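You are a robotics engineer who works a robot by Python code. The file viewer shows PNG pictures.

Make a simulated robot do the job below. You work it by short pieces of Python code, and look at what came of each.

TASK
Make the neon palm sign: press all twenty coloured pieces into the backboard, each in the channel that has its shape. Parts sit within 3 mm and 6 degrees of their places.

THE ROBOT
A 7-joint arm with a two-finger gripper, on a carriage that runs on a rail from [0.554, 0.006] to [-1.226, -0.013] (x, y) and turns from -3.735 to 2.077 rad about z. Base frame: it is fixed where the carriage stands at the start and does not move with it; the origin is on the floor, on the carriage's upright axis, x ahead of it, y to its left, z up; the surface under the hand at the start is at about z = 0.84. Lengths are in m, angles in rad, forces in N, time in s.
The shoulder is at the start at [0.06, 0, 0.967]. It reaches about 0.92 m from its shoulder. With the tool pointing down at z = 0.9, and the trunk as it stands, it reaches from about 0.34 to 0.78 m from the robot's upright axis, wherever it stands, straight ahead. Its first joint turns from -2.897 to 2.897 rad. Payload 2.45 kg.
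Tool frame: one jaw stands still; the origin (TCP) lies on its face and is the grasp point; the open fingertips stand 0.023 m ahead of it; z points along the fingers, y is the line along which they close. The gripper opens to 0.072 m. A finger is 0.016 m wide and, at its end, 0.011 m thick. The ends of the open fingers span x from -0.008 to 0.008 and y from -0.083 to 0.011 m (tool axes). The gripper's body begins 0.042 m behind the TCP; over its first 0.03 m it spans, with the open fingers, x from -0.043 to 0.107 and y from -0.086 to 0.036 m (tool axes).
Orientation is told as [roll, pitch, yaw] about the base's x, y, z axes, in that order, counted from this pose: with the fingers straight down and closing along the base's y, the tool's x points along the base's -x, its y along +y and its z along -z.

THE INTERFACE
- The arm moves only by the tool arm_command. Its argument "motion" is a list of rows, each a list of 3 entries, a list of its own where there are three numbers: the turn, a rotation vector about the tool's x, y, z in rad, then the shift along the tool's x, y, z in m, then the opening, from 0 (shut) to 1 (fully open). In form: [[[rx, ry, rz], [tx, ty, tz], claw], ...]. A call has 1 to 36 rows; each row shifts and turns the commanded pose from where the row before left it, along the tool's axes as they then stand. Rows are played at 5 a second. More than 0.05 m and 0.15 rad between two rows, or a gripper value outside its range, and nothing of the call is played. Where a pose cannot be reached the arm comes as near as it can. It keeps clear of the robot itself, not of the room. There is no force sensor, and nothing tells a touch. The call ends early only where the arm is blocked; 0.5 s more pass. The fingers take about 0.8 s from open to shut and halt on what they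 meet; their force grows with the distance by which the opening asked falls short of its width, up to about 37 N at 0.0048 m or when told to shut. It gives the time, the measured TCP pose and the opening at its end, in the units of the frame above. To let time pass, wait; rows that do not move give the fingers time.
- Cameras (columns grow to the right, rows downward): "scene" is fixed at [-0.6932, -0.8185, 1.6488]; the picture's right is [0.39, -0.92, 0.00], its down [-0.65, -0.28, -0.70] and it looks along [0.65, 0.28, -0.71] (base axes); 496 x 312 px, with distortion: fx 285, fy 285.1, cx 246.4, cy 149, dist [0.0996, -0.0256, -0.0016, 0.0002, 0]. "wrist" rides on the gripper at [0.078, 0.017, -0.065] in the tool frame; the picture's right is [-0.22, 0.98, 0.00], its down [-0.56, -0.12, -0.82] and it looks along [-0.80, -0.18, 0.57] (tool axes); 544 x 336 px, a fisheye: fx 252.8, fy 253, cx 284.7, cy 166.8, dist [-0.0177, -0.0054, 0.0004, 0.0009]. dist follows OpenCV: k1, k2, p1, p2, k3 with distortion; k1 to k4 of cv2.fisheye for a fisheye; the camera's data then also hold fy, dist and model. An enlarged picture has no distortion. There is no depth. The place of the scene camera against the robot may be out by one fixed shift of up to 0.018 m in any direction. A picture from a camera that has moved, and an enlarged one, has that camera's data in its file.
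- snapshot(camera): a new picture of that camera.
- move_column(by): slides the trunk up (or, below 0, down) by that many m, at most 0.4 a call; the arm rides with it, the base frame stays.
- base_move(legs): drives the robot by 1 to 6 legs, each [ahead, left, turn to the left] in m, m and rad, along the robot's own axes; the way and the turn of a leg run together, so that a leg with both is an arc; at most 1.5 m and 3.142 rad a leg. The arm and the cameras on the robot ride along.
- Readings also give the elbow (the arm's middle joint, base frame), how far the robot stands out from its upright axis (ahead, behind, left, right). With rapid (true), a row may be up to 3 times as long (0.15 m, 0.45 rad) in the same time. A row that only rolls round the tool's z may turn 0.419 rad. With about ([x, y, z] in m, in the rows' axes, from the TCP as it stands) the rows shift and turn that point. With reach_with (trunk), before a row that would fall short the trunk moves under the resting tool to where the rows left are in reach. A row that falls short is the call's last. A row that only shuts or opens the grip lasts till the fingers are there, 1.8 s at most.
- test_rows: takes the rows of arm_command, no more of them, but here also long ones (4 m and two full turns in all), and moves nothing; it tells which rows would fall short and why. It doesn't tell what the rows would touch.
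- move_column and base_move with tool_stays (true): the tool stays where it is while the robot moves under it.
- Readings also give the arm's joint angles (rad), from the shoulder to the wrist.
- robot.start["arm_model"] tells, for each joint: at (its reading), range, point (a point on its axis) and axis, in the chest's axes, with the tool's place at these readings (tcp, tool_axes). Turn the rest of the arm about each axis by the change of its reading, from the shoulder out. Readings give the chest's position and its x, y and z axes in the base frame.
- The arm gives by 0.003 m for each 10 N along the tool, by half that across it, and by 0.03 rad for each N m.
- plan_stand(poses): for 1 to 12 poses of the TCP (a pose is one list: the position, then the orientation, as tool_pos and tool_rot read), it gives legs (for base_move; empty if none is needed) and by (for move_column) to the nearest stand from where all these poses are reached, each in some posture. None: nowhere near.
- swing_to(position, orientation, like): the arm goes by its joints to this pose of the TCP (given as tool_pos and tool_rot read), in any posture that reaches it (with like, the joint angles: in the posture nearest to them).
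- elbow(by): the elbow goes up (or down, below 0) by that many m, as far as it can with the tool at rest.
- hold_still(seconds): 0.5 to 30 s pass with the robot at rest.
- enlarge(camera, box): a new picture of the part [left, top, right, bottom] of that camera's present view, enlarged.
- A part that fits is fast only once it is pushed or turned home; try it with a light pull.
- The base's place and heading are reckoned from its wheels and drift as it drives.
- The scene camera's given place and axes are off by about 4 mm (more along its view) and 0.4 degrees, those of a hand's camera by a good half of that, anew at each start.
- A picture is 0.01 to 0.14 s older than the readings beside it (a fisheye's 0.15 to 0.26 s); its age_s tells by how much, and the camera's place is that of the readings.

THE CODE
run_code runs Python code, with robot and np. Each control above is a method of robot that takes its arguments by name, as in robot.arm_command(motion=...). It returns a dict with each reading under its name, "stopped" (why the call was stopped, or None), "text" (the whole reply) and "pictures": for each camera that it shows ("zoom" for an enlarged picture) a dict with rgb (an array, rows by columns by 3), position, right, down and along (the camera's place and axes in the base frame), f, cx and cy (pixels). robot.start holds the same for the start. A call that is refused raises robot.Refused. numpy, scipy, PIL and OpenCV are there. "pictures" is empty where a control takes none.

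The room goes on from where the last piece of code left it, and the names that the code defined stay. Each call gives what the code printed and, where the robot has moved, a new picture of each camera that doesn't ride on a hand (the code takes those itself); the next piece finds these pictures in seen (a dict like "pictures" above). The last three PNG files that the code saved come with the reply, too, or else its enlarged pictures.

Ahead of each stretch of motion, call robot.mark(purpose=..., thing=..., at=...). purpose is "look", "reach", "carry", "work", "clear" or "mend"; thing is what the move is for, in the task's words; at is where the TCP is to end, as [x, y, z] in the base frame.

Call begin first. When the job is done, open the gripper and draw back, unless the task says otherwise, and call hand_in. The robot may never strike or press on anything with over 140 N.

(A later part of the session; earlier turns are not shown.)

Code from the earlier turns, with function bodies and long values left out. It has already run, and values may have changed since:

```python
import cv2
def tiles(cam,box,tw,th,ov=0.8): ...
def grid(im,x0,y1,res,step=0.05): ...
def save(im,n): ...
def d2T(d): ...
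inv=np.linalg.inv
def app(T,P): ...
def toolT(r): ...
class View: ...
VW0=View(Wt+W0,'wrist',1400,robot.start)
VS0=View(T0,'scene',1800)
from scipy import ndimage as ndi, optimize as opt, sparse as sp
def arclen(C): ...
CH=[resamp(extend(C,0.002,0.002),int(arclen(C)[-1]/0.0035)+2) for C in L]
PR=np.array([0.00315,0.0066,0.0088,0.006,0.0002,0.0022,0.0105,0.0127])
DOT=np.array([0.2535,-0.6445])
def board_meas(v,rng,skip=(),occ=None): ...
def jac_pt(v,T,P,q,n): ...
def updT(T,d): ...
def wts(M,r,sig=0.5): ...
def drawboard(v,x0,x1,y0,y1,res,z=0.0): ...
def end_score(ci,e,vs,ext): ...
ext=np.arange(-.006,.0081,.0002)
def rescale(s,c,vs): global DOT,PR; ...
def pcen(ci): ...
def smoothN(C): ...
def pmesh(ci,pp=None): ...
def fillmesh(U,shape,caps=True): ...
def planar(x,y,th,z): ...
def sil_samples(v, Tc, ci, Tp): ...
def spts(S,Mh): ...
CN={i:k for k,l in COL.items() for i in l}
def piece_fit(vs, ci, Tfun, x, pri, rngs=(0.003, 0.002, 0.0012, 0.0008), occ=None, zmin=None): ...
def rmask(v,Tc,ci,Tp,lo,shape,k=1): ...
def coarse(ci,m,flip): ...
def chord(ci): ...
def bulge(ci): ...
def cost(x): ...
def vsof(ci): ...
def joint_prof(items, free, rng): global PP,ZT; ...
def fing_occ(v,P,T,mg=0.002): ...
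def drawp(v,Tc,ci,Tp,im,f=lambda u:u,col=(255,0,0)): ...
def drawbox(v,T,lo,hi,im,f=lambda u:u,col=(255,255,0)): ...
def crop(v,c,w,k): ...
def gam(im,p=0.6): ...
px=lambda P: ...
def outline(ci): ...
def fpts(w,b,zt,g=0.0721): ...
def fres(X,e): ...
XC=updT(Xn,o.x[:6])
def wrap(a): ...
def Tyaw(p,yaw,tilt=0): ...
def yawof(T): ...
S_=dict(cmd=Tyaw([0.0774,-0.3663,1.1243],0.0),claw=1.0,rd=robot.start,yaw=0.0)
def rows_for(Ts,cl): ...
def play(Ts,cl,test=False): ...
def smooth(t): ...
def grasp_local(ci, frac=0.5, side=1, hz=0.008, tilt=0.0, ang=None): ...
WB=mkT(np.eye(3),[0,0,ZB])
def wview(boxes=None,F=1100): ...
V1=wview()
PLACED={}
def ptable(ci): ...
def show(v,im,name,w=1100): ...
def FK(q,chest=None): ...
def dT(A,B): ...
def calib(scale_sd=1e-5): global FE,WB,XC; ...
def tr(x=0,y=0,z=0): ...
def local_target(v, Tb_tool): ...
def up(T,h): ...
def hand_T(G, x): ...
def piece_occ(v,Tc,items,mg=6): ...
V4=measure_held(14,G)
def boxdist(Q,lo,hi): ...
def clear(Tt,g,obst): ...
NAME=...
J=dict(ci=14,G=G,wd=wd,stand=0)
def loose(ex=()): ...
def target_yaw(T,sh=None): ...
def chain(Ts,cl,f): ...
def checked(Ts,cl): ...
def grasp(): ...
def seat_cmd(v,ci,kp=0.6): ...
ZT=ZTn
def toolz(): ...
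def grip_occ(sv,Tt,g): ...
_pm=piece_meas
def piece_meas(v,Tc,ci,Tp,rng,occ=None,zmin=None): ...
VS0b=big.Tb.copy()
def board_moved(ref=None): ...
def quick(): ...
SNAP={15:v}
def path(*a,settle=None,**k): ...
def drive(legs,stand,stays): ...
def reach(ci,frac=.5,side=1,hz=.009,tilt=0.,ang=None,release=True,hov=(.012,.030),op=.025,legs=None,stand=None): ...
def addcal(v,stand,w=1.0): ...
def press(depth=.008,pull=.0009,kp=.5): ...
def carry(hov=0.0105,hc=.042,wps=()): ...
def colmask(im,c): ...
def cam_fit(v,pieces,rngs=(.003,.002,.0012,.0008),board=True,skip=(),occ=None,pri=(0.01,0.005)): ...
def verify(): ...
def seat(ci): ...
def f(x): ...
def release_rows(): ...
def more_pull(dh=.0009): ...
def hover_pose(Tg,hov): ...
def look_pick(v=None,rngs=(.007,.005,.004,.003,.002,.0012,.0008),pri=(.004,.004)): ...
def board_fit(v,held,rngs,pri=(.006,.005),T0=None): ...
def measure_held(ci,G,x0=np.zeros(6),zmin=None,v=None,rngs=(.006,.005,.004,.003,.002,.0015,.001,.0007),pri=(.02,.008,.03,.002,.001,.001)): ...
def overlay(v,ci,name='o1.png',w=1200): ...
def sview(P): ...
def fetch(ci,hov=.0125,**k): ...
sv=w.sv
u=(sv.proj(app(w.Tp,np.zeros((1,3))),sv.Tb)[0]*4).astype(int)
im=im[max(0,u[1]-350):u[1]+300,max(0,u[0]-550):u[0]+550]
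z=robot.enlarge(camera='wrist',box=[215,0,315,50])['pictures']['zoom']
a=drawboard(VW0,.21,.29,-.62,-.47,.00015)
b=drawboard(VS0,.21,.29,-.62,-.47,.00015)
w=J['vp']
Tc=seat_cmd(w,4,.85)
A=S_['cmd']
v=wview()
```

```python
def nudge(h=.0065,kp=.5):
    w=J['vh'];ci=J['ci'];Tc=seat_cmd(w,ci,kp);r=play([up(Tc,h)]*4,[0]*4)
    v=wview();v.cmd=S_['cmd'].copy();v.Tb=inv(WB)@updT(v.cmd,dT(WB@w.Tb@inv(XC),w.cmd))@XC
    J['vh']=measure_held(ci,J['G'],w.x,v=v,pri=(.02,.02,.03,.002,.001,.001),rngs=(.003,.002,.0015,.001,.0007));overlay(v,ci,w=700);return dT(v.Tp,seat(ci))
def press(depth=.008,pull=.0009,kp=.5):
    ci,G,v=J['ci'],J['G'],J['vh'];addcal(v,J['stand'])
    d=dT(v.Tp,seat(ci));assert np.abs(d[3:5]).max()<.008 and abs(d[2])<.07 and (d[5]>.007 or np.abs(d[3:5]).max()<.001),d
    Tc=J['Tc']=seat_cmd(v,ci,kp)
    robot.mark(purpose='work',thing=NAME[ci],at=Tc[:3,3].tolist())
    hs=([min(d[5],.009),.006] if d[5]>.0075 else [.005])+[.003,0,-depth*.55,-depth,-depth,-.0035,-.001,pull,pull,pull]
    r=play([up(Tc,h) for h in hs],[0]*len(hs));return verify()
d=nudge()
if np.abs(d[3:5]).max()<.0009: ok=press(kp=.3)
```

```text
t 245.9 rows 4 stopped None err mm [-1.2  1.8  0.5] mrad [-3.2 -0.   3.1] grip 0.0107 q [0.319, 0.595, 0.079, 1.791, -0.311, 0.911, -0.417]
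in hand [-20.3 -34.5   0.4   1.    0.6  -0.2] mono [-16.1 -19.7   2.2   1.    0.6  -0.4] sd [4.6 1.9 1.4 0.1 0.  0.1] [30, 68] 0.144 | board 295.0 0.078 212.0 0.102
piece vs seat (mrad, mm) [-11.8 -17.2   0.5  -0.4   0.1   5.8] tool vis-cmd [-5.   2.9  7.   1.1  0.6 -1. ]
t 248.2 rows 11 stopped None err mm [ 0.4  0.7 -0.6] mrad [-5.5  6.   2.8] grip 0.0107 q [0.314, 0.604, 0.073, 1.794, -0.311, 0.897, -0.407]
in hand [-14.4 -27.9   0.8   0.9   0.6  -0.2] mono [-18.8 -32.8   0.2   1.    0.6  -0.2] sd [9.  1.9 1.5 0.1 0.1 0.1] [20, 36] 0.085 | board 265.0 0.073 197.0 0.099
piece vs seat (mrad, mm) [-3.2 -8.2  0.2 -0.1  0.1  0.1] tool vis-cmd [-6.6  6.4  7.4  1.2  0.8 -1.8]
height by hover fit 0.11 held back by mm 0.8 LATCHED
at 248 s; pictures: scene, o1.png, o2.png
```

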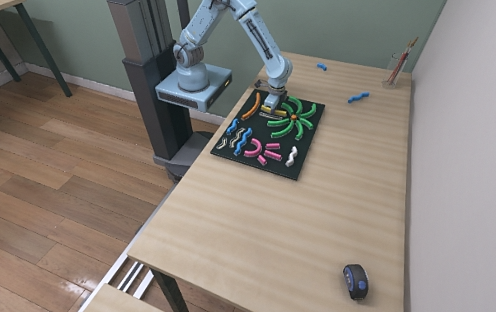

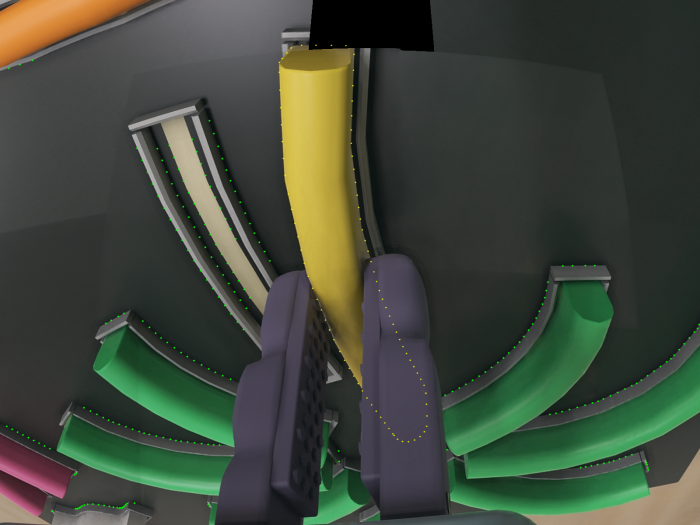

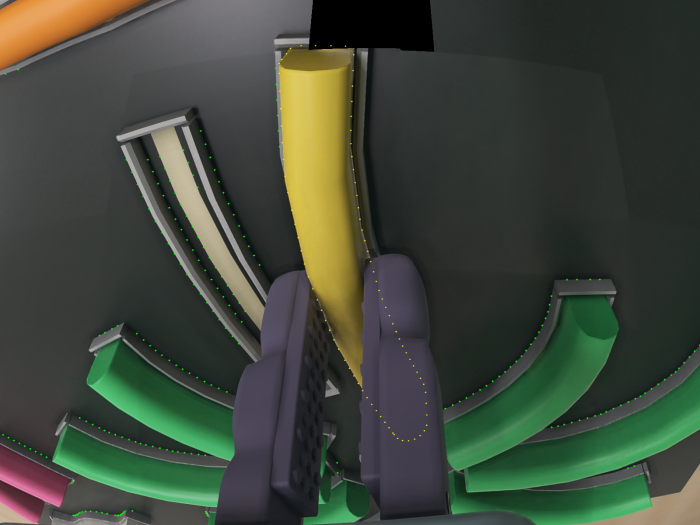

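```python
J['eb']=np.array([.002,.001]);fetch(6,side=-1,hz=.0088,hov=.015)
```

```text
t 249.5 rows 3 stopped None err mm [1.7 1.9 0.2] mrad [-5.5  4.   2.7] grip 0.0168 q [0.311, 0.567, 0.075, 1.778, -0.323, 0.962, -0.426]
t 252.4 rows 14 stopped None err mm [-0.4  0.4  0.5] mrad [-1.7  4.9  4.1] grip 0.0247 q [-0.63, 0.449, -0.058, 2.042, -0.166, 0.761, 1.216]
cam ([37, 45], np.float64(0.063), array([2.22, 3.16, 1.07, 0.51, 0.29, 0.54])) tool vis-cmd [-2.   1.   2.8  3.3  1.8 -1.5]
piece shift [-0.01  0.04 -2.06] 45 45 0.056 0.104
t 253.9 rows 4 stopped None err mm [-0.9  2.3 -0.9] mrad [-5.5  8.3 -0. ] grip 0.0107 q [-0.602, 0.503, -0.058, 2.072, -0.131, 0.661, 1.216]
t 257.2 rows 16 stopped None err mm [-1.3  2.   1.8] mrad [-0.9 -0.2  2.4] grip 0.0107 q [0.396, 0.583, 0.096, 1.773, -0.316, 0.918, -0.562]
in hand [-10.3   6.8  -1.9   0.4   0.7  -1.4] mono [-15.1   7.2   0.    0.4   0.6  -1. ] sd [4.8 2.1 1.5 0.1 0.1 0.1] [32, 44] 0.092 | board 297.0 0.067 335.0 0.101
piece vs seat (mrad, mm) [ 4.4 -7.8  6.6 -1.  -0.3 17.4] tool vis-cmd [-2.9  2.1  4.7  0.2  0.3  0.9]
at 257 s; pictures: scene, o0.png, o1.png
```

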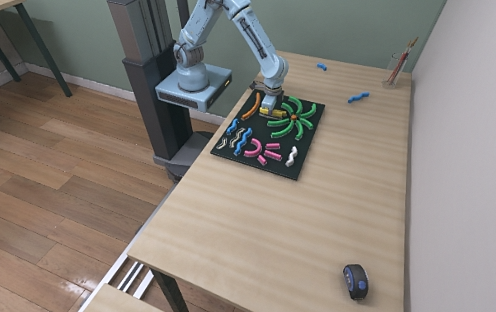

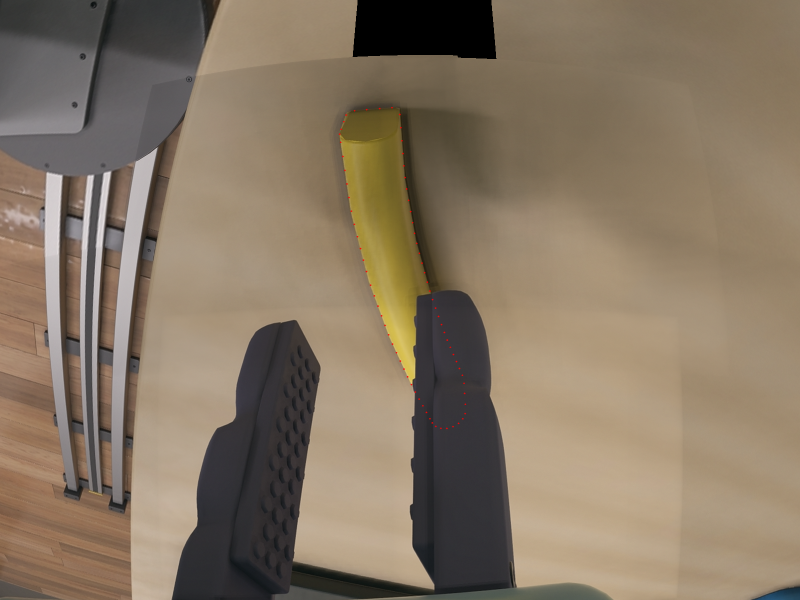

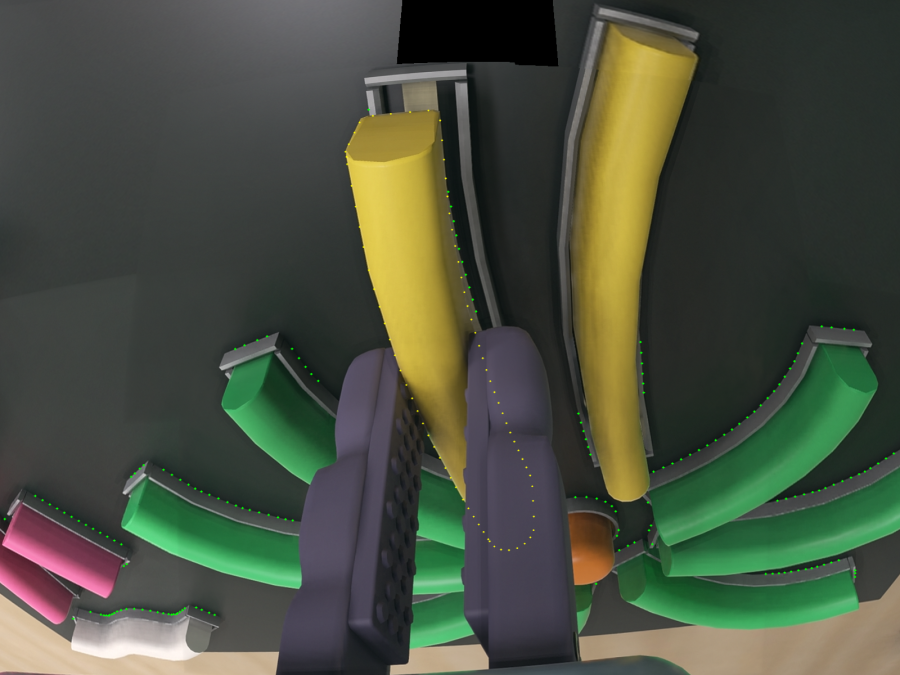

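```python
def lower(h=.0068,kp=.4):
    w=J['vh'];ci=J['ci'];Tc=seat_cmd(w,ci,kp);h0=dT(w.Tp,seat(ci))[5];hs=([(h0+h)/2] if h0-h>.005 else [])+[h]*4
    r=play([up(Tc,a) for a in hs],[0]*len(hs))
    v=wview();v.cmd=S_['cmd'].copy();v.Tb=inv(WB)@updT(v.cmd,dT(WB@w.Tb@inv(XC),w.cmd))@XC
    J['vh']=measure_held(ci,J['G'],w.x,v=v,rngs=(.003,.002,.0015,.001,.0007));overlay(v,ci,w=700);return dT(v.Tp,seat(ci))
d=lower()
if np.abs(d[3:5]).max()<.001: ok=press(kp=.3)
```

```text
t 258.3 rows 5 stopped None err mm [-1.1  1.9  2. ] mrad [-0.3 -1.2 -2.1] grip 0.0107 q [0.391, 0.599, 0.093, 1.784, -0.309, 0.887, -0.541]
in hand [-16.1   8.7  -0.6   0.4   0.6  -1.1] mono [-6.5  7.7 -2.1  0.5  0.8 -1.6] sd [4.5 2.1 1.6 0.1 0.  0.1] [33, 53] 0.092 | board 257.0 0.075 303.0 0.118
piece vs seat (mrad, mm) [  6.8 -13.6  -3.5   0.5  -0.1   6.4] tool vis-cmd [-1.2  2.1  2.4  0.8  0.1  0.8]
t 260.6 rows 11 stopped None err mm [-0.2  0.6  1. ] mrad [-1.7  3.8 -3.6] grip 0.0107 q [0.387, 0.606, 0.089, 1.794, -0.305, 0.86, -0.531]
in hand [-14.2   9.6   0.3   0.3   0.6  -1.1] mono [-14.1   9.7  -1.7   0.1   0.6  -1.1] sd [9.4 2.4 1.7 0.1 0.1 0.1] [17, 27] 0.047 | board 227.0 0.074 282.0 0.102
piece vs seat (mrad, mm) [ 2.7 -7.6 -2.9 -0.1  0.1  0. ] tool vis-cmd [-4.2  6.3  0.4  0.9  0.4 -0.1]
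height by hover fit 0.03 held back by mm 0.89 LATCHED
at 261 s; pictures: scene, o1.png, o2.png
```

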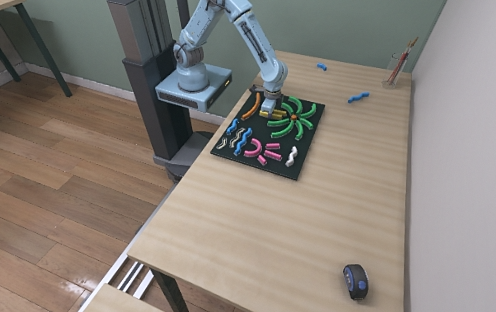

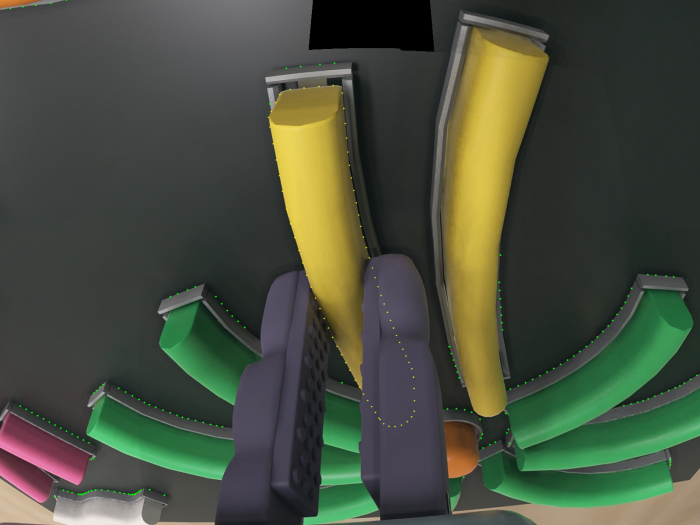

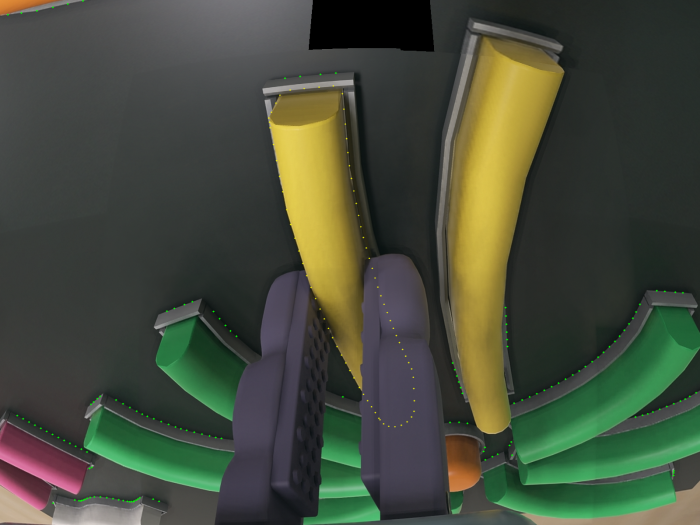

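```python
J['eb']=np.array([.0005,.001]);fetch(1,side=-1,hz=.0088,hov=.012)
```

```text
t 262.1 rows 3 stopped None err mm [-0.6 -0.3  1.1] mrad [-3.8  4.7 -2.6] grip 0.0168 q [0.382, 0.567, 0.091, 1.772, -0.319, 0.93, -0.55]
t 265.4 rows 16 stopped None err mm [ 2.7  1.  -1.1] mrad [-0.   3.5 -1.3] grip 0.0248 q [-0.571, 1.031, -0.073, 0.852, -0.375, 1.501, 0.642]
cam ([37], np.float64(0.093), array([3.76, 3.71, 2.79, 0.5 , 0.52, 0.59])) tool vis-cmd [-1.8  3.3 -5.6  6.3 -0.3 -1.6]
piece shift [0.04 0.01 4.17] 37 40 0.074 0.173
t 267.0 rows 4 stopped None err mm [ 1.6  1.3 -1.1] mrad [-2.1  8.1 -0.1] grip 0.0136 q [-0.548, 1.052, -0.065, 0.894, -0.351, 1.419, 0.646]
t 271.9 rows 24 stopped None err mm [0.2 0.9 1.3] mrad [-6.   0.8  4.9] grip 0.0136 q [0.595, 0.686, -0.325, 1.618, -0.003, 1.026, 0.255]
in hand [-7.   4.4  1.  -0.2 -0.2 -1. ] mono [-5.   4.8  5.  -0.1 -0.2 -1.1] sd [6.6 3.8 2.8 0.1 0.1 0.1] [28, 39] 0.073 | board 152.0 0.049 148.0 0.125
piece vs seat (mrad, mm) [-10.4  -0.8   4.9  -0.8  -0.8  13.6] tool vis-cmd [-3.5  3.7  5.9  0.   0.2  0.7]
at 272 s; pictures: scene, o0.png, o1.png
```

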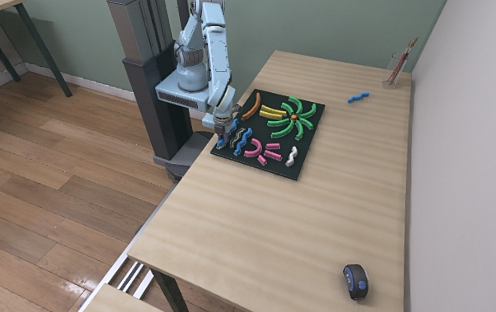

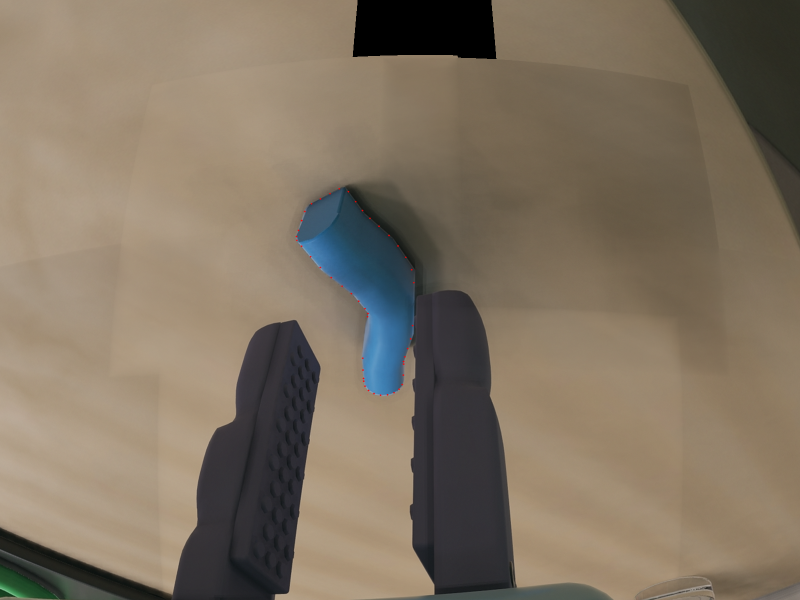

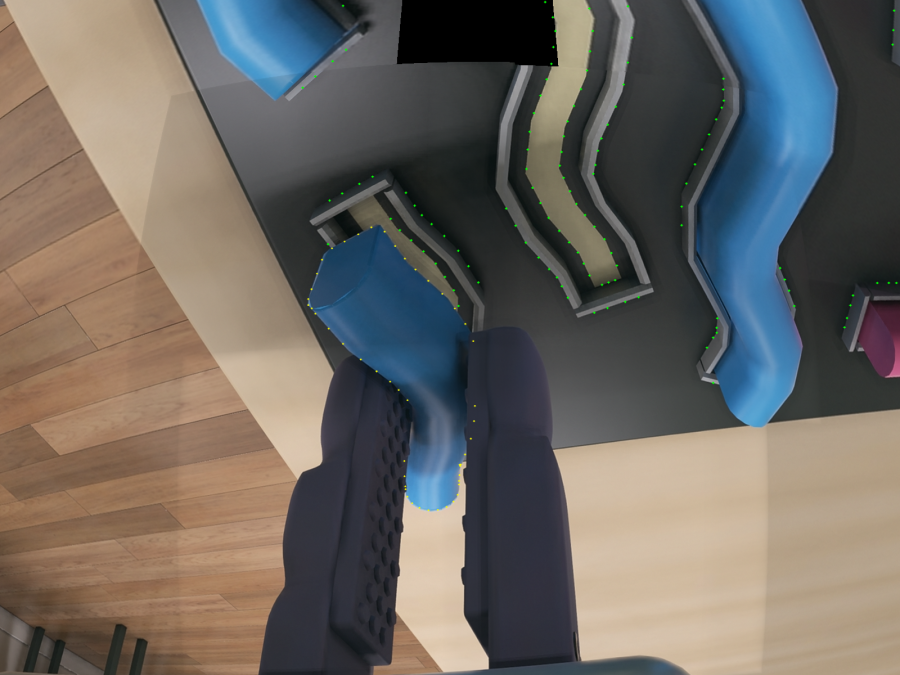

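```python
ok=press()
sv=View(tiles('scene',[335,35,440,125],82,52,0.7),'scene',1800);sv.Tb=VS0.Tb.copy()
save(grid(sv.ortho(.35,.95,-1.15,-.75,ZT,.0006,sv.Tb),.35,-.75,.0006),'o1.png')
for tl in (.35,.38,.42):
    Gx,wd=grasp_local(3,.375,-1,.0098,tl);Tg=WB@ptable(3)@Gx;Th=hover_pose(Tg,(.0,.03));A=S_['cmd']
    print(tl,Tg[:3,3].round(3),clear(seat(3)@Gx@tr(0,.001),wd+.005,[(k,seat(k)) for k in PLACED]),robot.test_rows(motion=rows_for([up(A,.04),up(Th,.024),Th,Tg,up(Tg,.055),up(WB@seat(3)@Gx,.04),up(WB@seat(3)@Gx,-.008)],[0.4]*7))['text'])
```

```text
t 274.4 rows 12 stopped None err mm [0.5 2.  0.5] mrad [-1.  -0.5 -0.2] grip 0.0136 q [0.595, 0.705, -0.323, 1.632, 0.016, 0.991, 0.267]
in hand [-1.7  0.9  3.2 -0.4 -0.3 -0.9] mono [-2.5  3.1  4.9 -0.2 -0.2 -1.1] sd [8.7 3.5 2.9 0.1 0.1 0.1] [14, 23] 0.076 | board 153.0 0.054 128.0 0.14
piece vs seat (mrad, mm) [-2.   2.3 -6.7 -0.1  0.3 -0.3] tool vis-cmd [-0.2  2.9  1.4  0.   0.2 -0.5]
height by hover fit -0.27 held back by mm 1.21 LATCHED
0.35 [ 0.499 -0.847  0.87 ] (np.float64(10.8), 'F5') would fall short: row 2, 3, 4, 5 (row 2: the arm is stretched; short by 0.024 m and 0.035 rad; another posture of the arm reaches the last pose; with reach_with the robot looks for a place from which the rows are in reach)
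0.38 [ 0.499 -0.846  0.87 ] (np.float64(10.8), 'F5') would fall short: row 2, 3, 5 (row 2: the arm is stretched; short by 0.013 m and 0.017 rad; another posture of the arm reaches the last pose; with reach_with the robot looks for a place from which the rows are in reach)
0.42 [ 0.499 -0.845  0.87 ] (np.float64(10.8), 'F5') every row is in reach
at 274 s; pictures: scene, o2.png, o1.png
```

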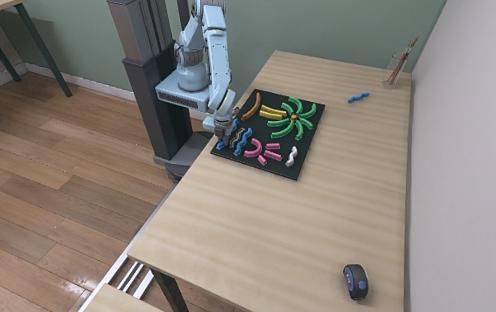

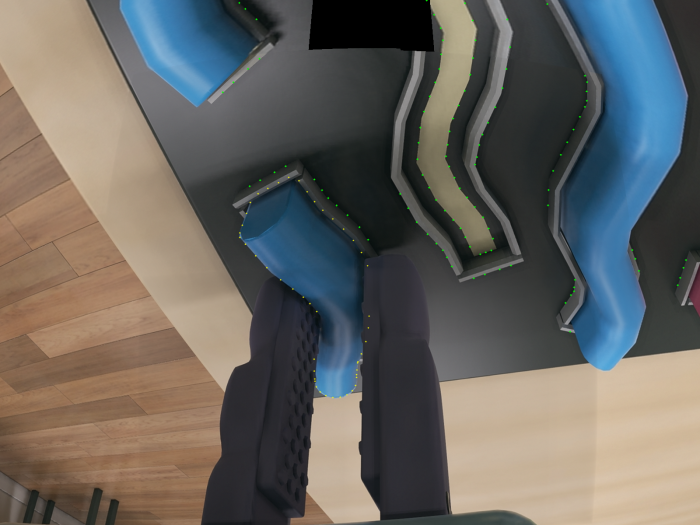

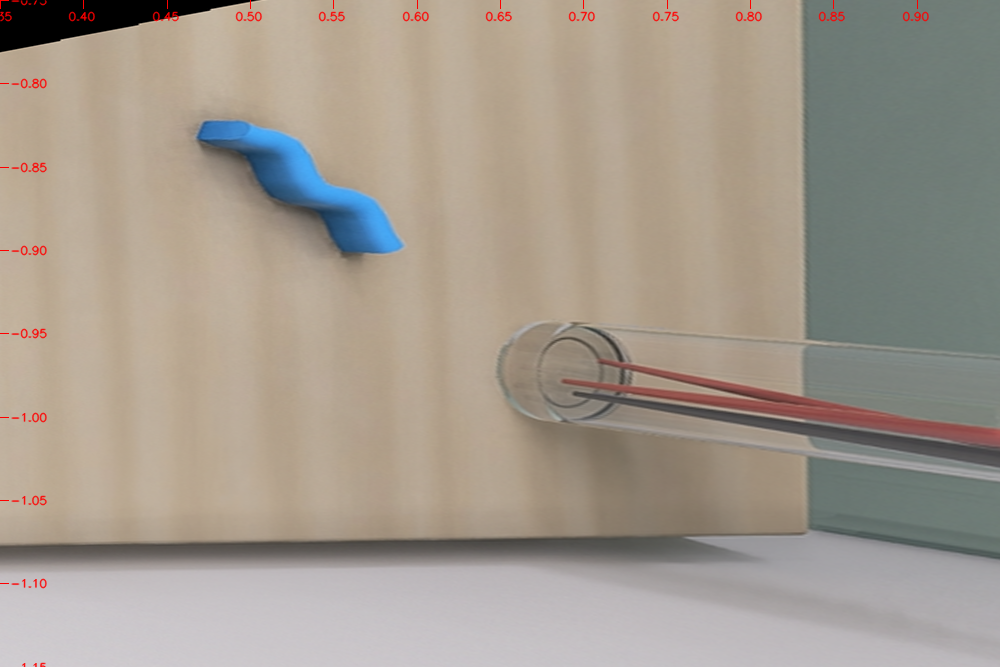

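```python
J['et']=np.array([.005,-.002]);v=reach(3,frac=.375,side=-1,hz=.0103,tilt=.44,hov=(-.006,.030))
```

```text
t 275.9 rows 3 stopped None err mm [-1.3  1.4  1.1] mrad [-2.   5.5  1.8] grip 0.0183 q [0.583, 0.672, -0.335, 1.613, -0.016, 1.047, 0.264]
t 279.9 rows 19 stopped None err mm [1.  1.3 2.3] mrad [-3.8  3.   1.2] grip 0.0245 q [-0.227, 1.211, -0.56, 0.583, 0.438, 1.241, 2.168]
cam ([72], np.float64(0.078), array([3.52, 3.58, 1.54, 0.56, 0.54, 0.24])) tool vis-cmd [-1.4  2.7 -0.   3.6 -0.1  0.9]
piece shift [-0.01 -0.03  0.13] 70 75 0.065 0.263
at 280 s; pictures: scene, o1.png
```

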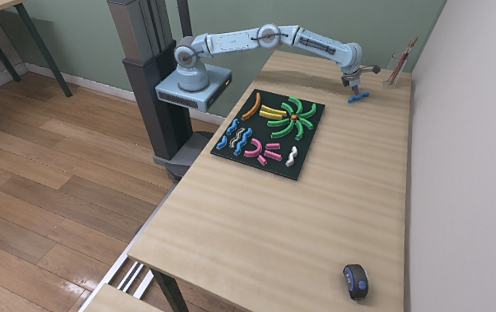

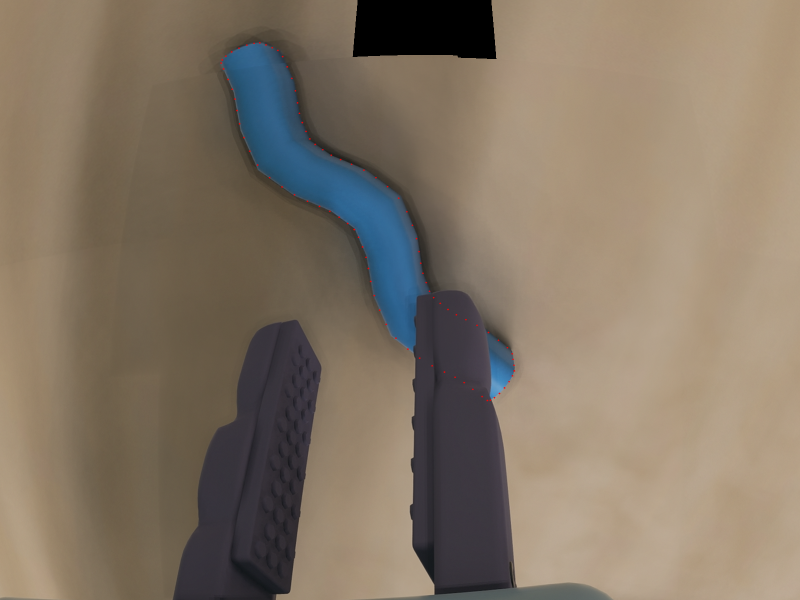

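```python
c=clear(ptable(3)@J['G']@tr(0,.002),.025,[(3,ptable(3))]);print(c);assert c[0]>1.2
J['eb']=np.array([.001,.001]);grasp();carry(hov=.0145)
```

```text
(np.float64(1.6), 'F3')
t 281.6 rows 4 stopped None err mm [1.  0.7 1. ] mrad [-5.2  5.6  1.1] grip 0.0116 q [-0.218, 1.276, -0.552, 0.531, 0.45, 1.211, 2.192]
t 285.8 rows 20 stopped None err mm [-2.  -0.4  2. ] mrad [-2.8  4.4  1.5] grip 0.0116 q [0.73, 0.757, -0.22, 1.504, 0.19, 1.396, 0.379]
in hand [-28.3   3.8  11.9   0.8   0.3  -1.3] mono [-24.1   7.8  16.9   0.7   0.3  -1.6] sd [3.3 2.3 1.9 0.1 0.  0.1] [64, 77] 0.158 | board 83.0 0.096 220.0 0.177
piece vs seat (mrad, mm) [-22.1   7.3 -17.7  -3.2  -2.4  16.2] tool vis-cmd [-1.8  2.4  5.1 -2.  -0.6  0.3]
at 286 s; pictures: scene, o1.png
```

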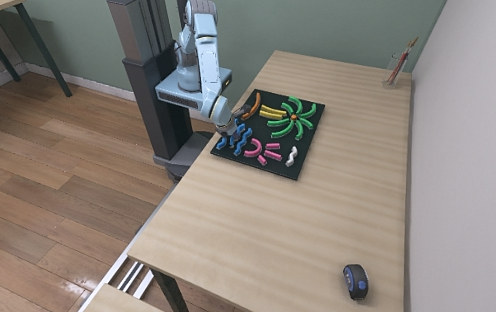

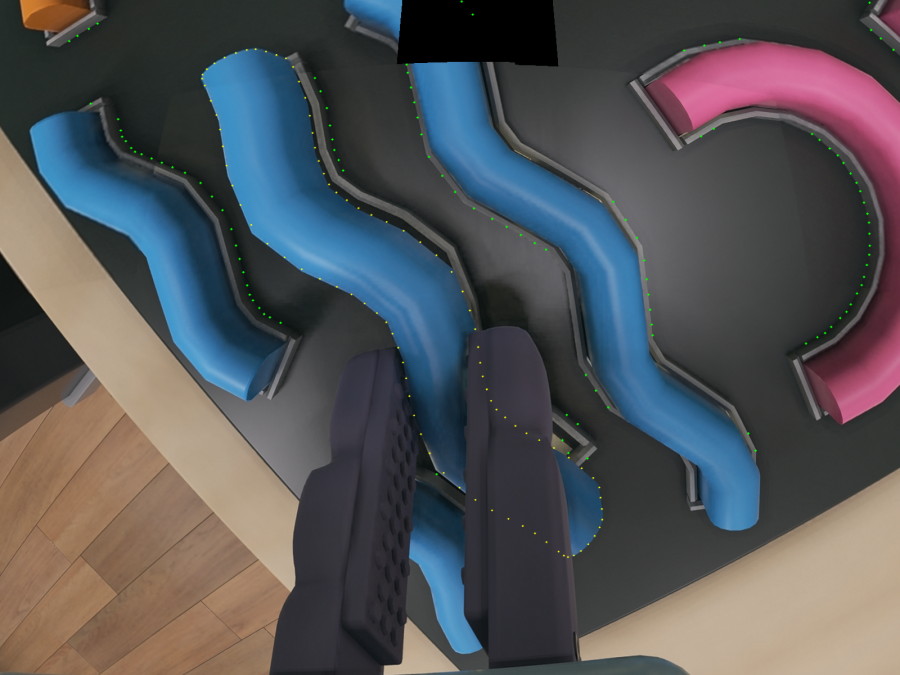

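```python
d=lower(h=.0075,kp=.3)
sv=J['vh'].sv;im=cv2.resize(sv.img,None,fx=3,fy=3,interpolation=cv2.INTER_CUBIC);drawp(sv,sv.Tb,3,J['vh'].Tp,im,lambda u:u*3+1);u=(sv.proj(app(J['vh'].Tp,np.zeros((1,3))),sv.Tb)[0]*3).astype(int);save(im[max(0,u[1]-350):u[1]+330,max(0,u[0]-400):u[0]+400],'o2.png')
```

```text
t 286.9 rows 5 stopped None err mm [-2.4  0.4  1.1] mrad [-4.   4.2 -0.7] grip 0.0116 q [0.73, 0.763, -0.216, 1.524, 0.199, 1.374, 0.363]
in hand [-26.6   7.6  15.4   0.7   0.3  -1.5] mono [-25.7   7.2  15.1   0.8   0.3  -1.6] sd [3.1 2.1 1.8 0.1 0.  0.1] [64, 74] 0.071 | board 85.0 0.084 213.0 0.171
piece vs seat (mrad, mm) [-21.1   3.5  -2.7  -0.    0.3   7.7] tool vis-cmd [-2.2  2.9  4.7 -2.  -0.3  0.3]
at 287 s; pictures: scene, o1.png, o2.png
```

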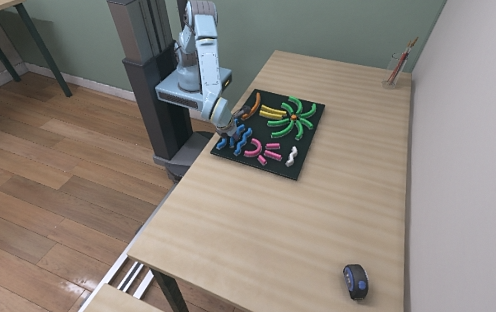

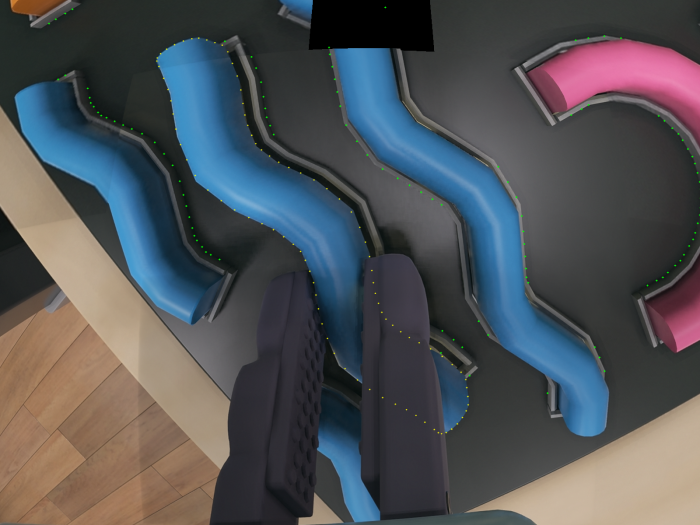

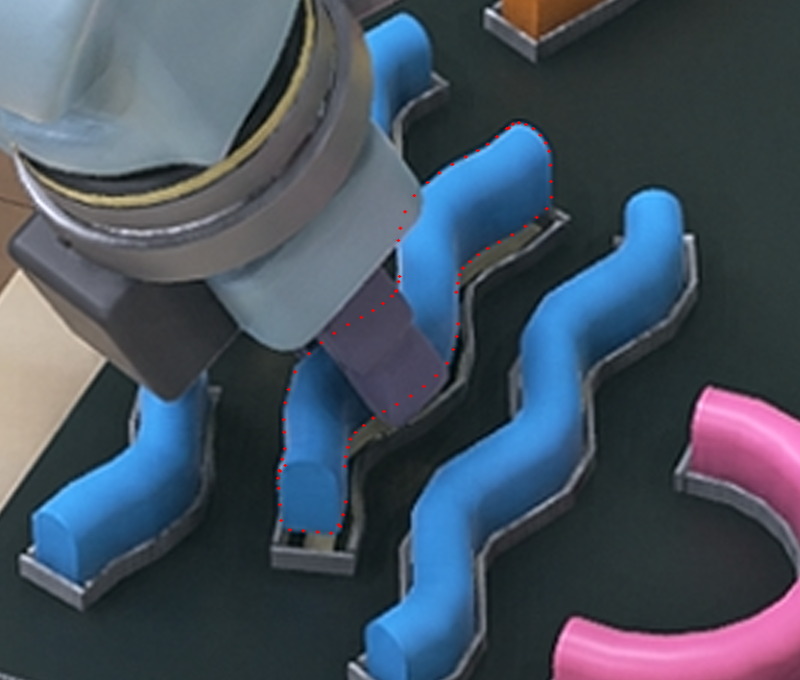

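```python
v=J['vh'];Tc=J['Tc']=seat_cmd(v,3,.3);zd=Tc[:3,2].copy();zd[2]=0;zd/=np.linalg.norm(zd)
robot.mark(purpose='work',thing=NAME[3],at=Tc[:3,3].tolist())
Ts=[]
for h in (.005,.003,0,-.004,-.0075,-.0075,-.0035,-.001,.0008,.0008,.0008):
    T=up(Tc,h);T[:3,3]+=zd*.21*max(-h,0);Ts.append(T)
r=play(Ts,[0]*len(Ts));ok=verify()
```

```text
t 289.2 rows 11 stopped None err mm [-1.4 -0.3  0.2] mrad [-4.  -2.9 -3.2] grip 0.0116 q [0.73, 0.775, -0.215, 1.525, 0.208, 1.361, 0.363]
in hand [-27.8   9.9  13.2   0.8   0.2  -1.6] mono [-24.4  10.5  13.1   0.8   0.3  -1.6] sd [6.5 3.6 3.4 0.1 0.1 0.1] [39, 38] 0.063 | board 92.0 0.07 206.0 0.151
piece vs seat (mrad, mm) [-20.7  -0.5  -3.4   0.   -0.2   0.2] tool vis-cmd [ 0.3 -1.3 -0.1 -2.1 -0.5 -0.5]
height by hover fit 0.06 held back by mm 0.85 LATCHED
at 289 s; pictures: scene, o2.png
```

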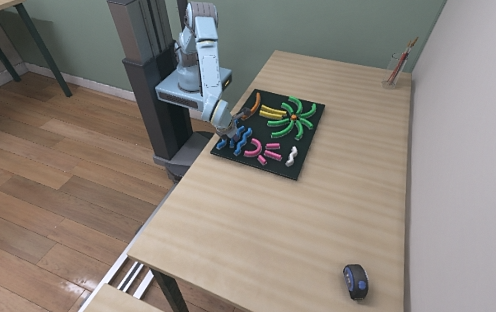

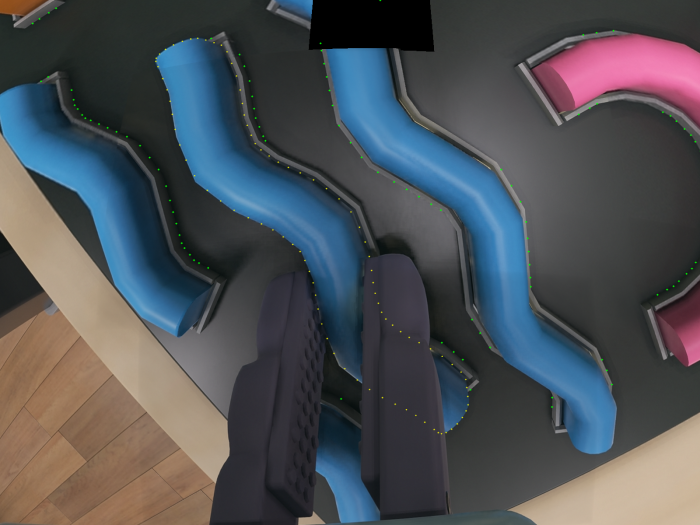

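```python
Ts,cl=release_rows();A=Ts[-1];Te=Tyaw([0.34,-0.42,1.07],-2.9)
Ts,cl=chain(Ts,cl,lambda:path([up(A,.07)[:3,3]],Te,claw=1.0,rot=(.03,0),cw=(.3,1),rad=.04));checked(Ts,cl)
robot.mark(purpose='clear',thing='neon palm sign',at=Te[:3,3].tolist());r=play(Ts,cl)
ve=wview([[x,y,x+100,y+100] for y in (0,80,160) for x in (50,130,210,290,370)],1300);ve.cmd=S_['cmd'].copy();ve.Tb=inv(WB)@updT(ve.cmd,np.r_[dT(toolT(r),ve.cmd)[:3],.002,.002,-.001])@XC
se=View(tiles('scene',[205,85,335,185],82,52,0.7),'scene',1800);se.Tb=VS0b.copy()
def full_fit(v,rngs,pri):
    T0=v.Tb.copy();pw=np.r_[[1/pri[0]]*3,[1/pri[1]]*3]
    for rng in rngs:
        occ=piece_occ(v,v.Tb,[(k,seat(k)) for k in PLACED],2);M=board_meas(v,rng,(),occ);L=[(M['S'][:,:3],M['q'],M['n'],M['sc'],np.full(len(M['q']),.0001))]
        for ci in range(20):
            try: M=_pm(v,v.Tb,ci,seat(ci),rng,None,.008)
            except (ValueError,IndexError): continue
            L.append((app(seat(ci),spts(M['S'],pmesh(ci))),M['q'],M['n'],M['sc'],np.full(len(M['q']),.0004)))
        P,q,n,sc,sm=[np.concatenate([l[i] for l in L]) for i in range(5)]
        for it in range(6):
            rr,g,Jc=jac_pt(v,v.Tb,P,q,n);s=np.hypot(max(.4,np.median(np.abs(rr))),sm*sc);w=1/s/np.sqrt(1+(rr/(2*s))**2)
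            d0=dT(v.Tb,T0);v.Tb=updT(v.Tb,np.linalg.lstsq(np.r_[Jc*w[:,None],np.diag(pw)],-np.r_[rr*w,d0*pw],rcond=None)[0])
    e=1e3*np.abs(rr)/sc;nb=len(L[0][0]);print('walls',nb,np.median(e[:nb]).round(3),'pieces',len(e)-nb,np.median(e[nb:]).round(3))
full_fit(ve,(.006,.004,.003,.002,.001,.0008),(.008,.006));full_fit(se,(.004,.003,.002,.001,.0008),(.004,.005))
for ci in range(20):
    vs=[]
    for u in (ve,se):
        try: _pm(u,u.Tb,ci,seat(ci),.001,None,.008);vs.append((u,u.Tb))
        except (ValueError,IndexError): pass
    x,i=piece_fit(vs,ci,lambda x:seat(ci)@d2T(x),np.zeros(6),[.005,.01,.03,.002,.002,.003] if ci!=19 else [.003,.003,1e-4,.002,.002,.003],(.003,.002,.001),zmin=.008)
    print('%2d %-6s'%(ci,CN[ci]),'deg',np.degrees(x[:3]).round(1),'mm',(x[3:]*1e3).round(2),'sd z',(i['sd'][5]*1e3).round(2),[len(M['q']) for M in i['Ms']],i['med'])
D=VS0.Tb@inv(se.Tb);print('board shift mm',[((app(D,np.array(p,float))-p)*1e3).round(1).tolist() for p in ([0,-.45,0],[0,-.7,0],[.35,-.45,0],[.35,-.7,0])])
save(cv2.resize(se.img,None,fx=1.3,fy=1.3,interpolation=cv2.INTER_CUBIC),'o1.png');show(ve,ve.img,'o2.png',1200)
```

```text
t 292.8 rows 16 stopped None err mm [ 0.9  1.5 -0.1] mrad [-5.3  9.  -2. ] grip 0.0719 q [0.052, 0.056, -0.089, 2.004, -0.353, 1.265, 0.84]
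walls 345 0.059 pieces 597 0.117
walls 388 0.085 pieces 792 0.148
 0 blue   deg [-0.  -0.2  0.2] mm [-0.45  0.06  0.07] sd z 1.43 [38] 0.138
 1 blue   deg [-0.   0.2 -0.4] mm [-0.09  0.01  0.12] sd z 1.53 [32] 0.099
 2 orange deg [-0.1 -0.1  0.1] mm [-0.23 -0.35 -0.15] sd z 0.08 [52, 70] 0.072
 3 blue   deg [ 0.  -0.4 -0.5] mm [-0.38  0.15 -0.02] sd z 1.48 [43] 0.091
 4 yellow deg [ 0.  -0.2  0. ] mm [ 0.07  0.14 -0.09] sd z 0.04 [45, 43] 0.027
 5 blue   deg [-0.1  0.1  0.3] mm [-0.21  0.01  0.01] sd z 0.07 [14, 57] 0.105
 6 yellow deg [ 0.   0.  -0.2] mm [-0.08  0.03 -0.2 ] sd z 0.06 [41, 28] 0.035
 7 pink   deg [-0.  -0.1 -0.1] mm [ 0.08 -0.09 -0.06] sd z 0.04 [42, 53] 0.085
 8 green  deg [-0.  -0.1 -0.1] mm [-0.12 -0.04 -0.09] sd z 0.04 [31, 43] 0.04
 9 green  deg [ 0.1 -0.1 -0.3] mm [-0.01 -0.08  0.01] sd z 0.08 [36, 35] 0.072
10 green  deg [ 0.1  0.  -0.5] mm [0.05 0.07 0.08] sd z 0.06 [50, 53] 0.085
11 pink   deg [ 0.  -0.1  0.2] mm [ 0.14 -0.   -0.11] sd z 0.06 [22, 23] 0.088
12 green  deg [-0.  -0.1 -0. ] mm [-0.04 -0.06  0.  ] sd z 0.04 [46, 52] 0.042
13 pink   deg [0.  0.  0.4] mm [-0.03  0.02 -0.08] sd z 0.05 [26, 24] 0.042
14 pink   deg [-0.  -0.   0.1] mm [-0.02 -0.02 -0.11] sd z 0.04 [31, 30] 0.038
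15 green  deg [-0.1  0.2 -0.6] mm [ 0.01 -0.12 -0.02] sd z 0.07 [42, 40] 0.075
16 green  deg [-0.1  0.1  0. ] mm [ 0.02 -0.1   0.  ] sd z 0.06 [24, 45] 0.045
17 green  deg [ 0.2 -0.3  0.3] mm [-0.26  0.45 -0.4 ] sd z 0.08 [30, 25] 0.073
18 white  deg [-0.   0.   0.1] mm [-0.1  -0.15 -0.07] sd z 0.06 [37, 31] 0.064
19 orange deg [-0. -0.  0.] mm [-0.04  0.02  0.39] sd z 0.06 [31, 28] 0.059
board shift mm [[0.7, 1.7, -0.1], [-0.6, 1.7, 0.0], [0.7, -0.1, -0.3], [-0.6, -0.1, -0.2]]
at 293 s; pictures: scene, o1.png, o2.png
```

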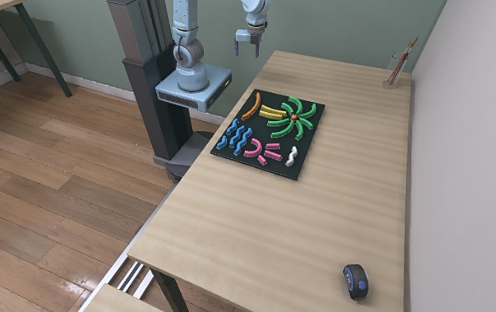

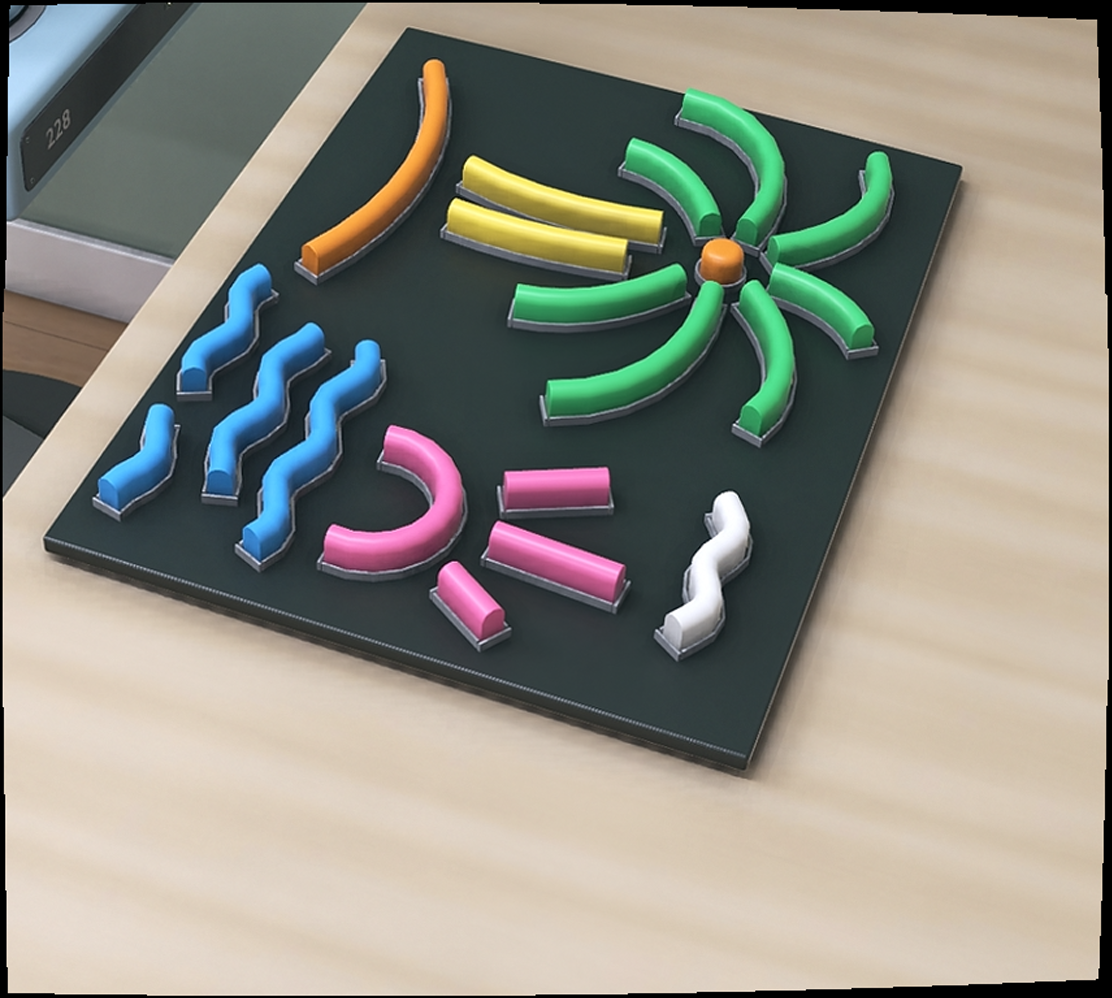

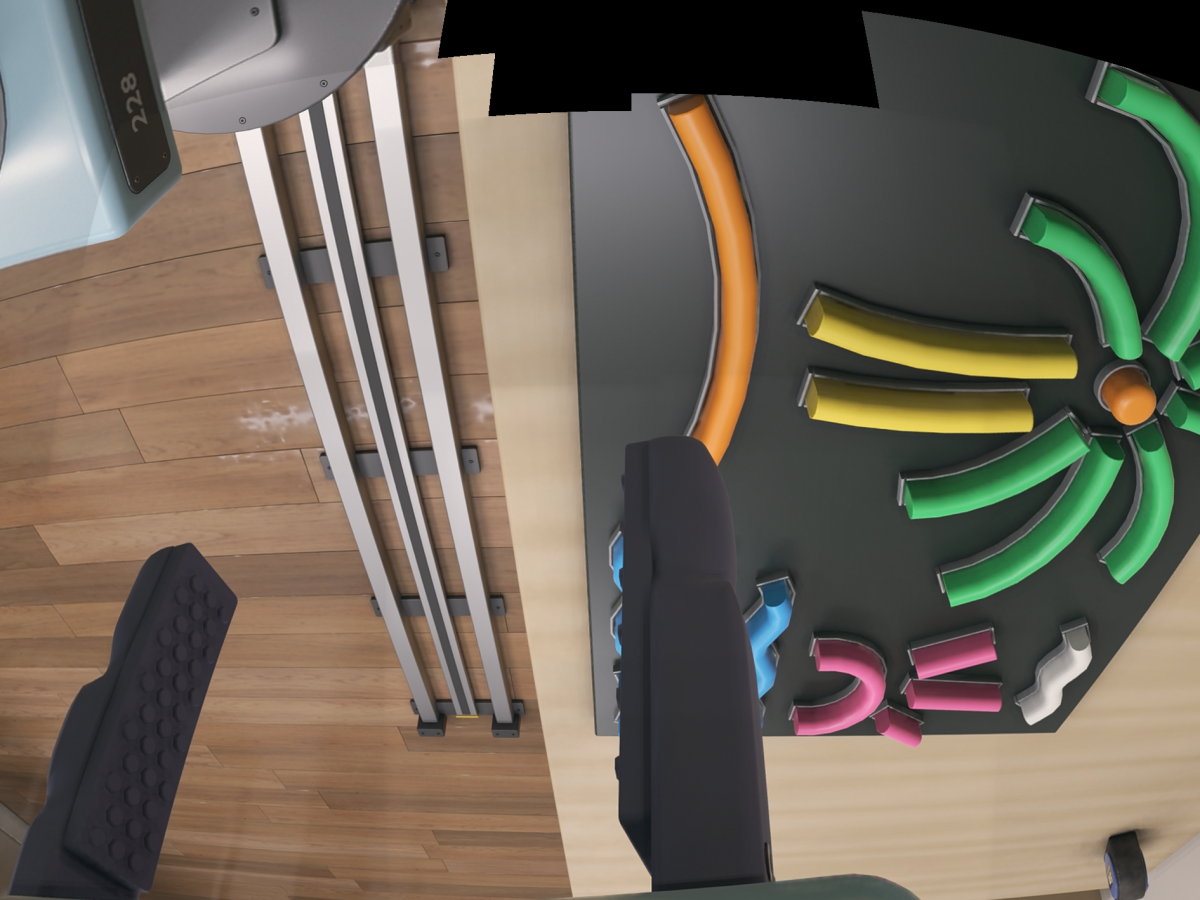

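```python
CHk=[c.copy() for c in CH];PRk=PR.copy();DOTk=DOT.copy();keepT={id(u):u.Tb.copy() for u in (VW0,VS0,V1,V4,SNAP[15])}
sn=SNAP[15];sn.skip=(14,5,0,10,8,15);sn.occ=piece_occ(sn,sn.Tb,[(k,seat(k)) for k in sn.skip],6)
for e in (0,1):
    for nm,vs in (('W0',[VW0]),('S0',[VS0]),('V1',[V1]),('snap',[sn])):
        s=ndi.gaussian_filter1d(end_score(17,e,vs,ext),1.);print(e,nm,round(ext[s.argmax()]*1e3,1),s.max().round(2),end='; ')
    print()
def resid(ci,vs,T,zmin):
    for u in vs:
        M=_pm(u,u.Tb,ci,T,.001,None,zmin);Mh=pmesh(ci);P=spts(M['S'],Mh);r=((u.proj(app(T,P),u.Tb)-M['q'])*M['n']).sum(1)/M['sc']*1e3
        print(u.kind,' '.join('%d/%d:%.1f'%(s//Mh.shape[1],s%Mh.shape[1],a) for s,a in zip(M['S'][:,0],r)))
resid(17,[ve,se],seat(17),.008);resid(17,[VS0],ptable(17),None)
ims=[]
for u,k,w in ((ve,4,130),(se,6,87)):
    c=u.proj(app(seat(17),np.array([[0,0,.008]])),u.Tb)[0].astype(int);im=cv2.resize(u.img[c[1]-w:c[1]+w,c[0]-w:c[0]+w],None,fx=k,fy=k,interpolation=cv2.INTER_CUBIC);im=gam(im,.75)
    drawp(u,u.Tb,17,seat(17),im,lambda q:(q-(c-w)+.5)*k-.5);save(im,'o%d.png'%k)
save(drawboard(sn,.195,.27,-.735,-.65,.0001),'o1.png')
```

```text
0 W0 -0.0 1.92; 0 S0 -0.4 1.11; 0 V1 -0.2 1.02; 0 snap -0.0 1.68; 
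1 W0 -0.2 1.58; 1 S0 -0.2 1.98; 1 V1 -0.4 0.87; 1 snap -0.2 1.31; 
wrist 0/22:0.6 1/22:0.6 2/22:0.5 3/23:0.4 4/23:0.4 5/24:0.0 6/24:0.3 9/7:-0.3 10/8:-0.4 11/8:-0.4 12/8:-0.4 13/9:-0.3 14/9:-0.3 15/9:-0.2 16/9:-0.2 17/9:-0.2 0/5:-0.6 0/6:-0.4 0/8:-0.2 0/10:0.2 0/12:0.4 0/14:0.6 0/16:0.8 0/18:0.9 0/20:0.8 0/22:0.6 18/5:-0.7 18/6:-0.6 18/8:-0.4 18/10:-0.5
scene 0/21:0.5 1/21:0.7 2/21:0.5 3/20:0.6 4/20:0.6 5/20:0.6 6/20:0.6 7/20:0.5 8/19:0.6 9/19:0.6 10/19:0.6 11/19:0.6 12/19:0.5 13/19:0.6 14/19:0.6 0/18:-0.2 0/20:0.5 0/22:0.6 0/24:0.3 18/5:-0.6 18/6:-0.5 18/8:-0.4 18/10:-0.2 18/12:-0.2
scene 0/28:0.1 0/12:-0.3 1/28:0.1 1/12:-0.1 2/28:0.1 2/12:-0.1 3/28:0.1 3/12:-0.2 4/28:-0.0 4/12:-0.1 5/28:0.0 5/12:-0.1 6/28:0.2 6/12:-0.1 7/28:-0.0 7/12:-0.0 8/28:-0.1 8/12:-0.1 9/28:-0.0 9/12:-0.0 10/28:-0.1 10/12:0.0 11/28:-0.1 11/12:-0.0 12/28:0.0 12/12:0.0 13/28:-0.0 13/12:0.0 14/28:0.1 14/12:-0.0 15/28:0.0 15/11:0.0 16/28:0.1 16/11:-0.0 17/28:0.1 17/11:-0.0 0/14:0.2 0/16:0.1 0/18:0.1 0/20:-0.1 0/22:-0.6 0/24:0.1 0/25:0.1 0/26:0.1 18/10:-0.1 18/12:0.3 18/14:0.1 18/16:-0.0 18/18:-0.1 18/20:-0.1 18/22:-0.1 18/24:-0.1 18/25:-0.1 18/26:-0.2
at 293 s; pictures: o4.png, o6.png, o1.png
```

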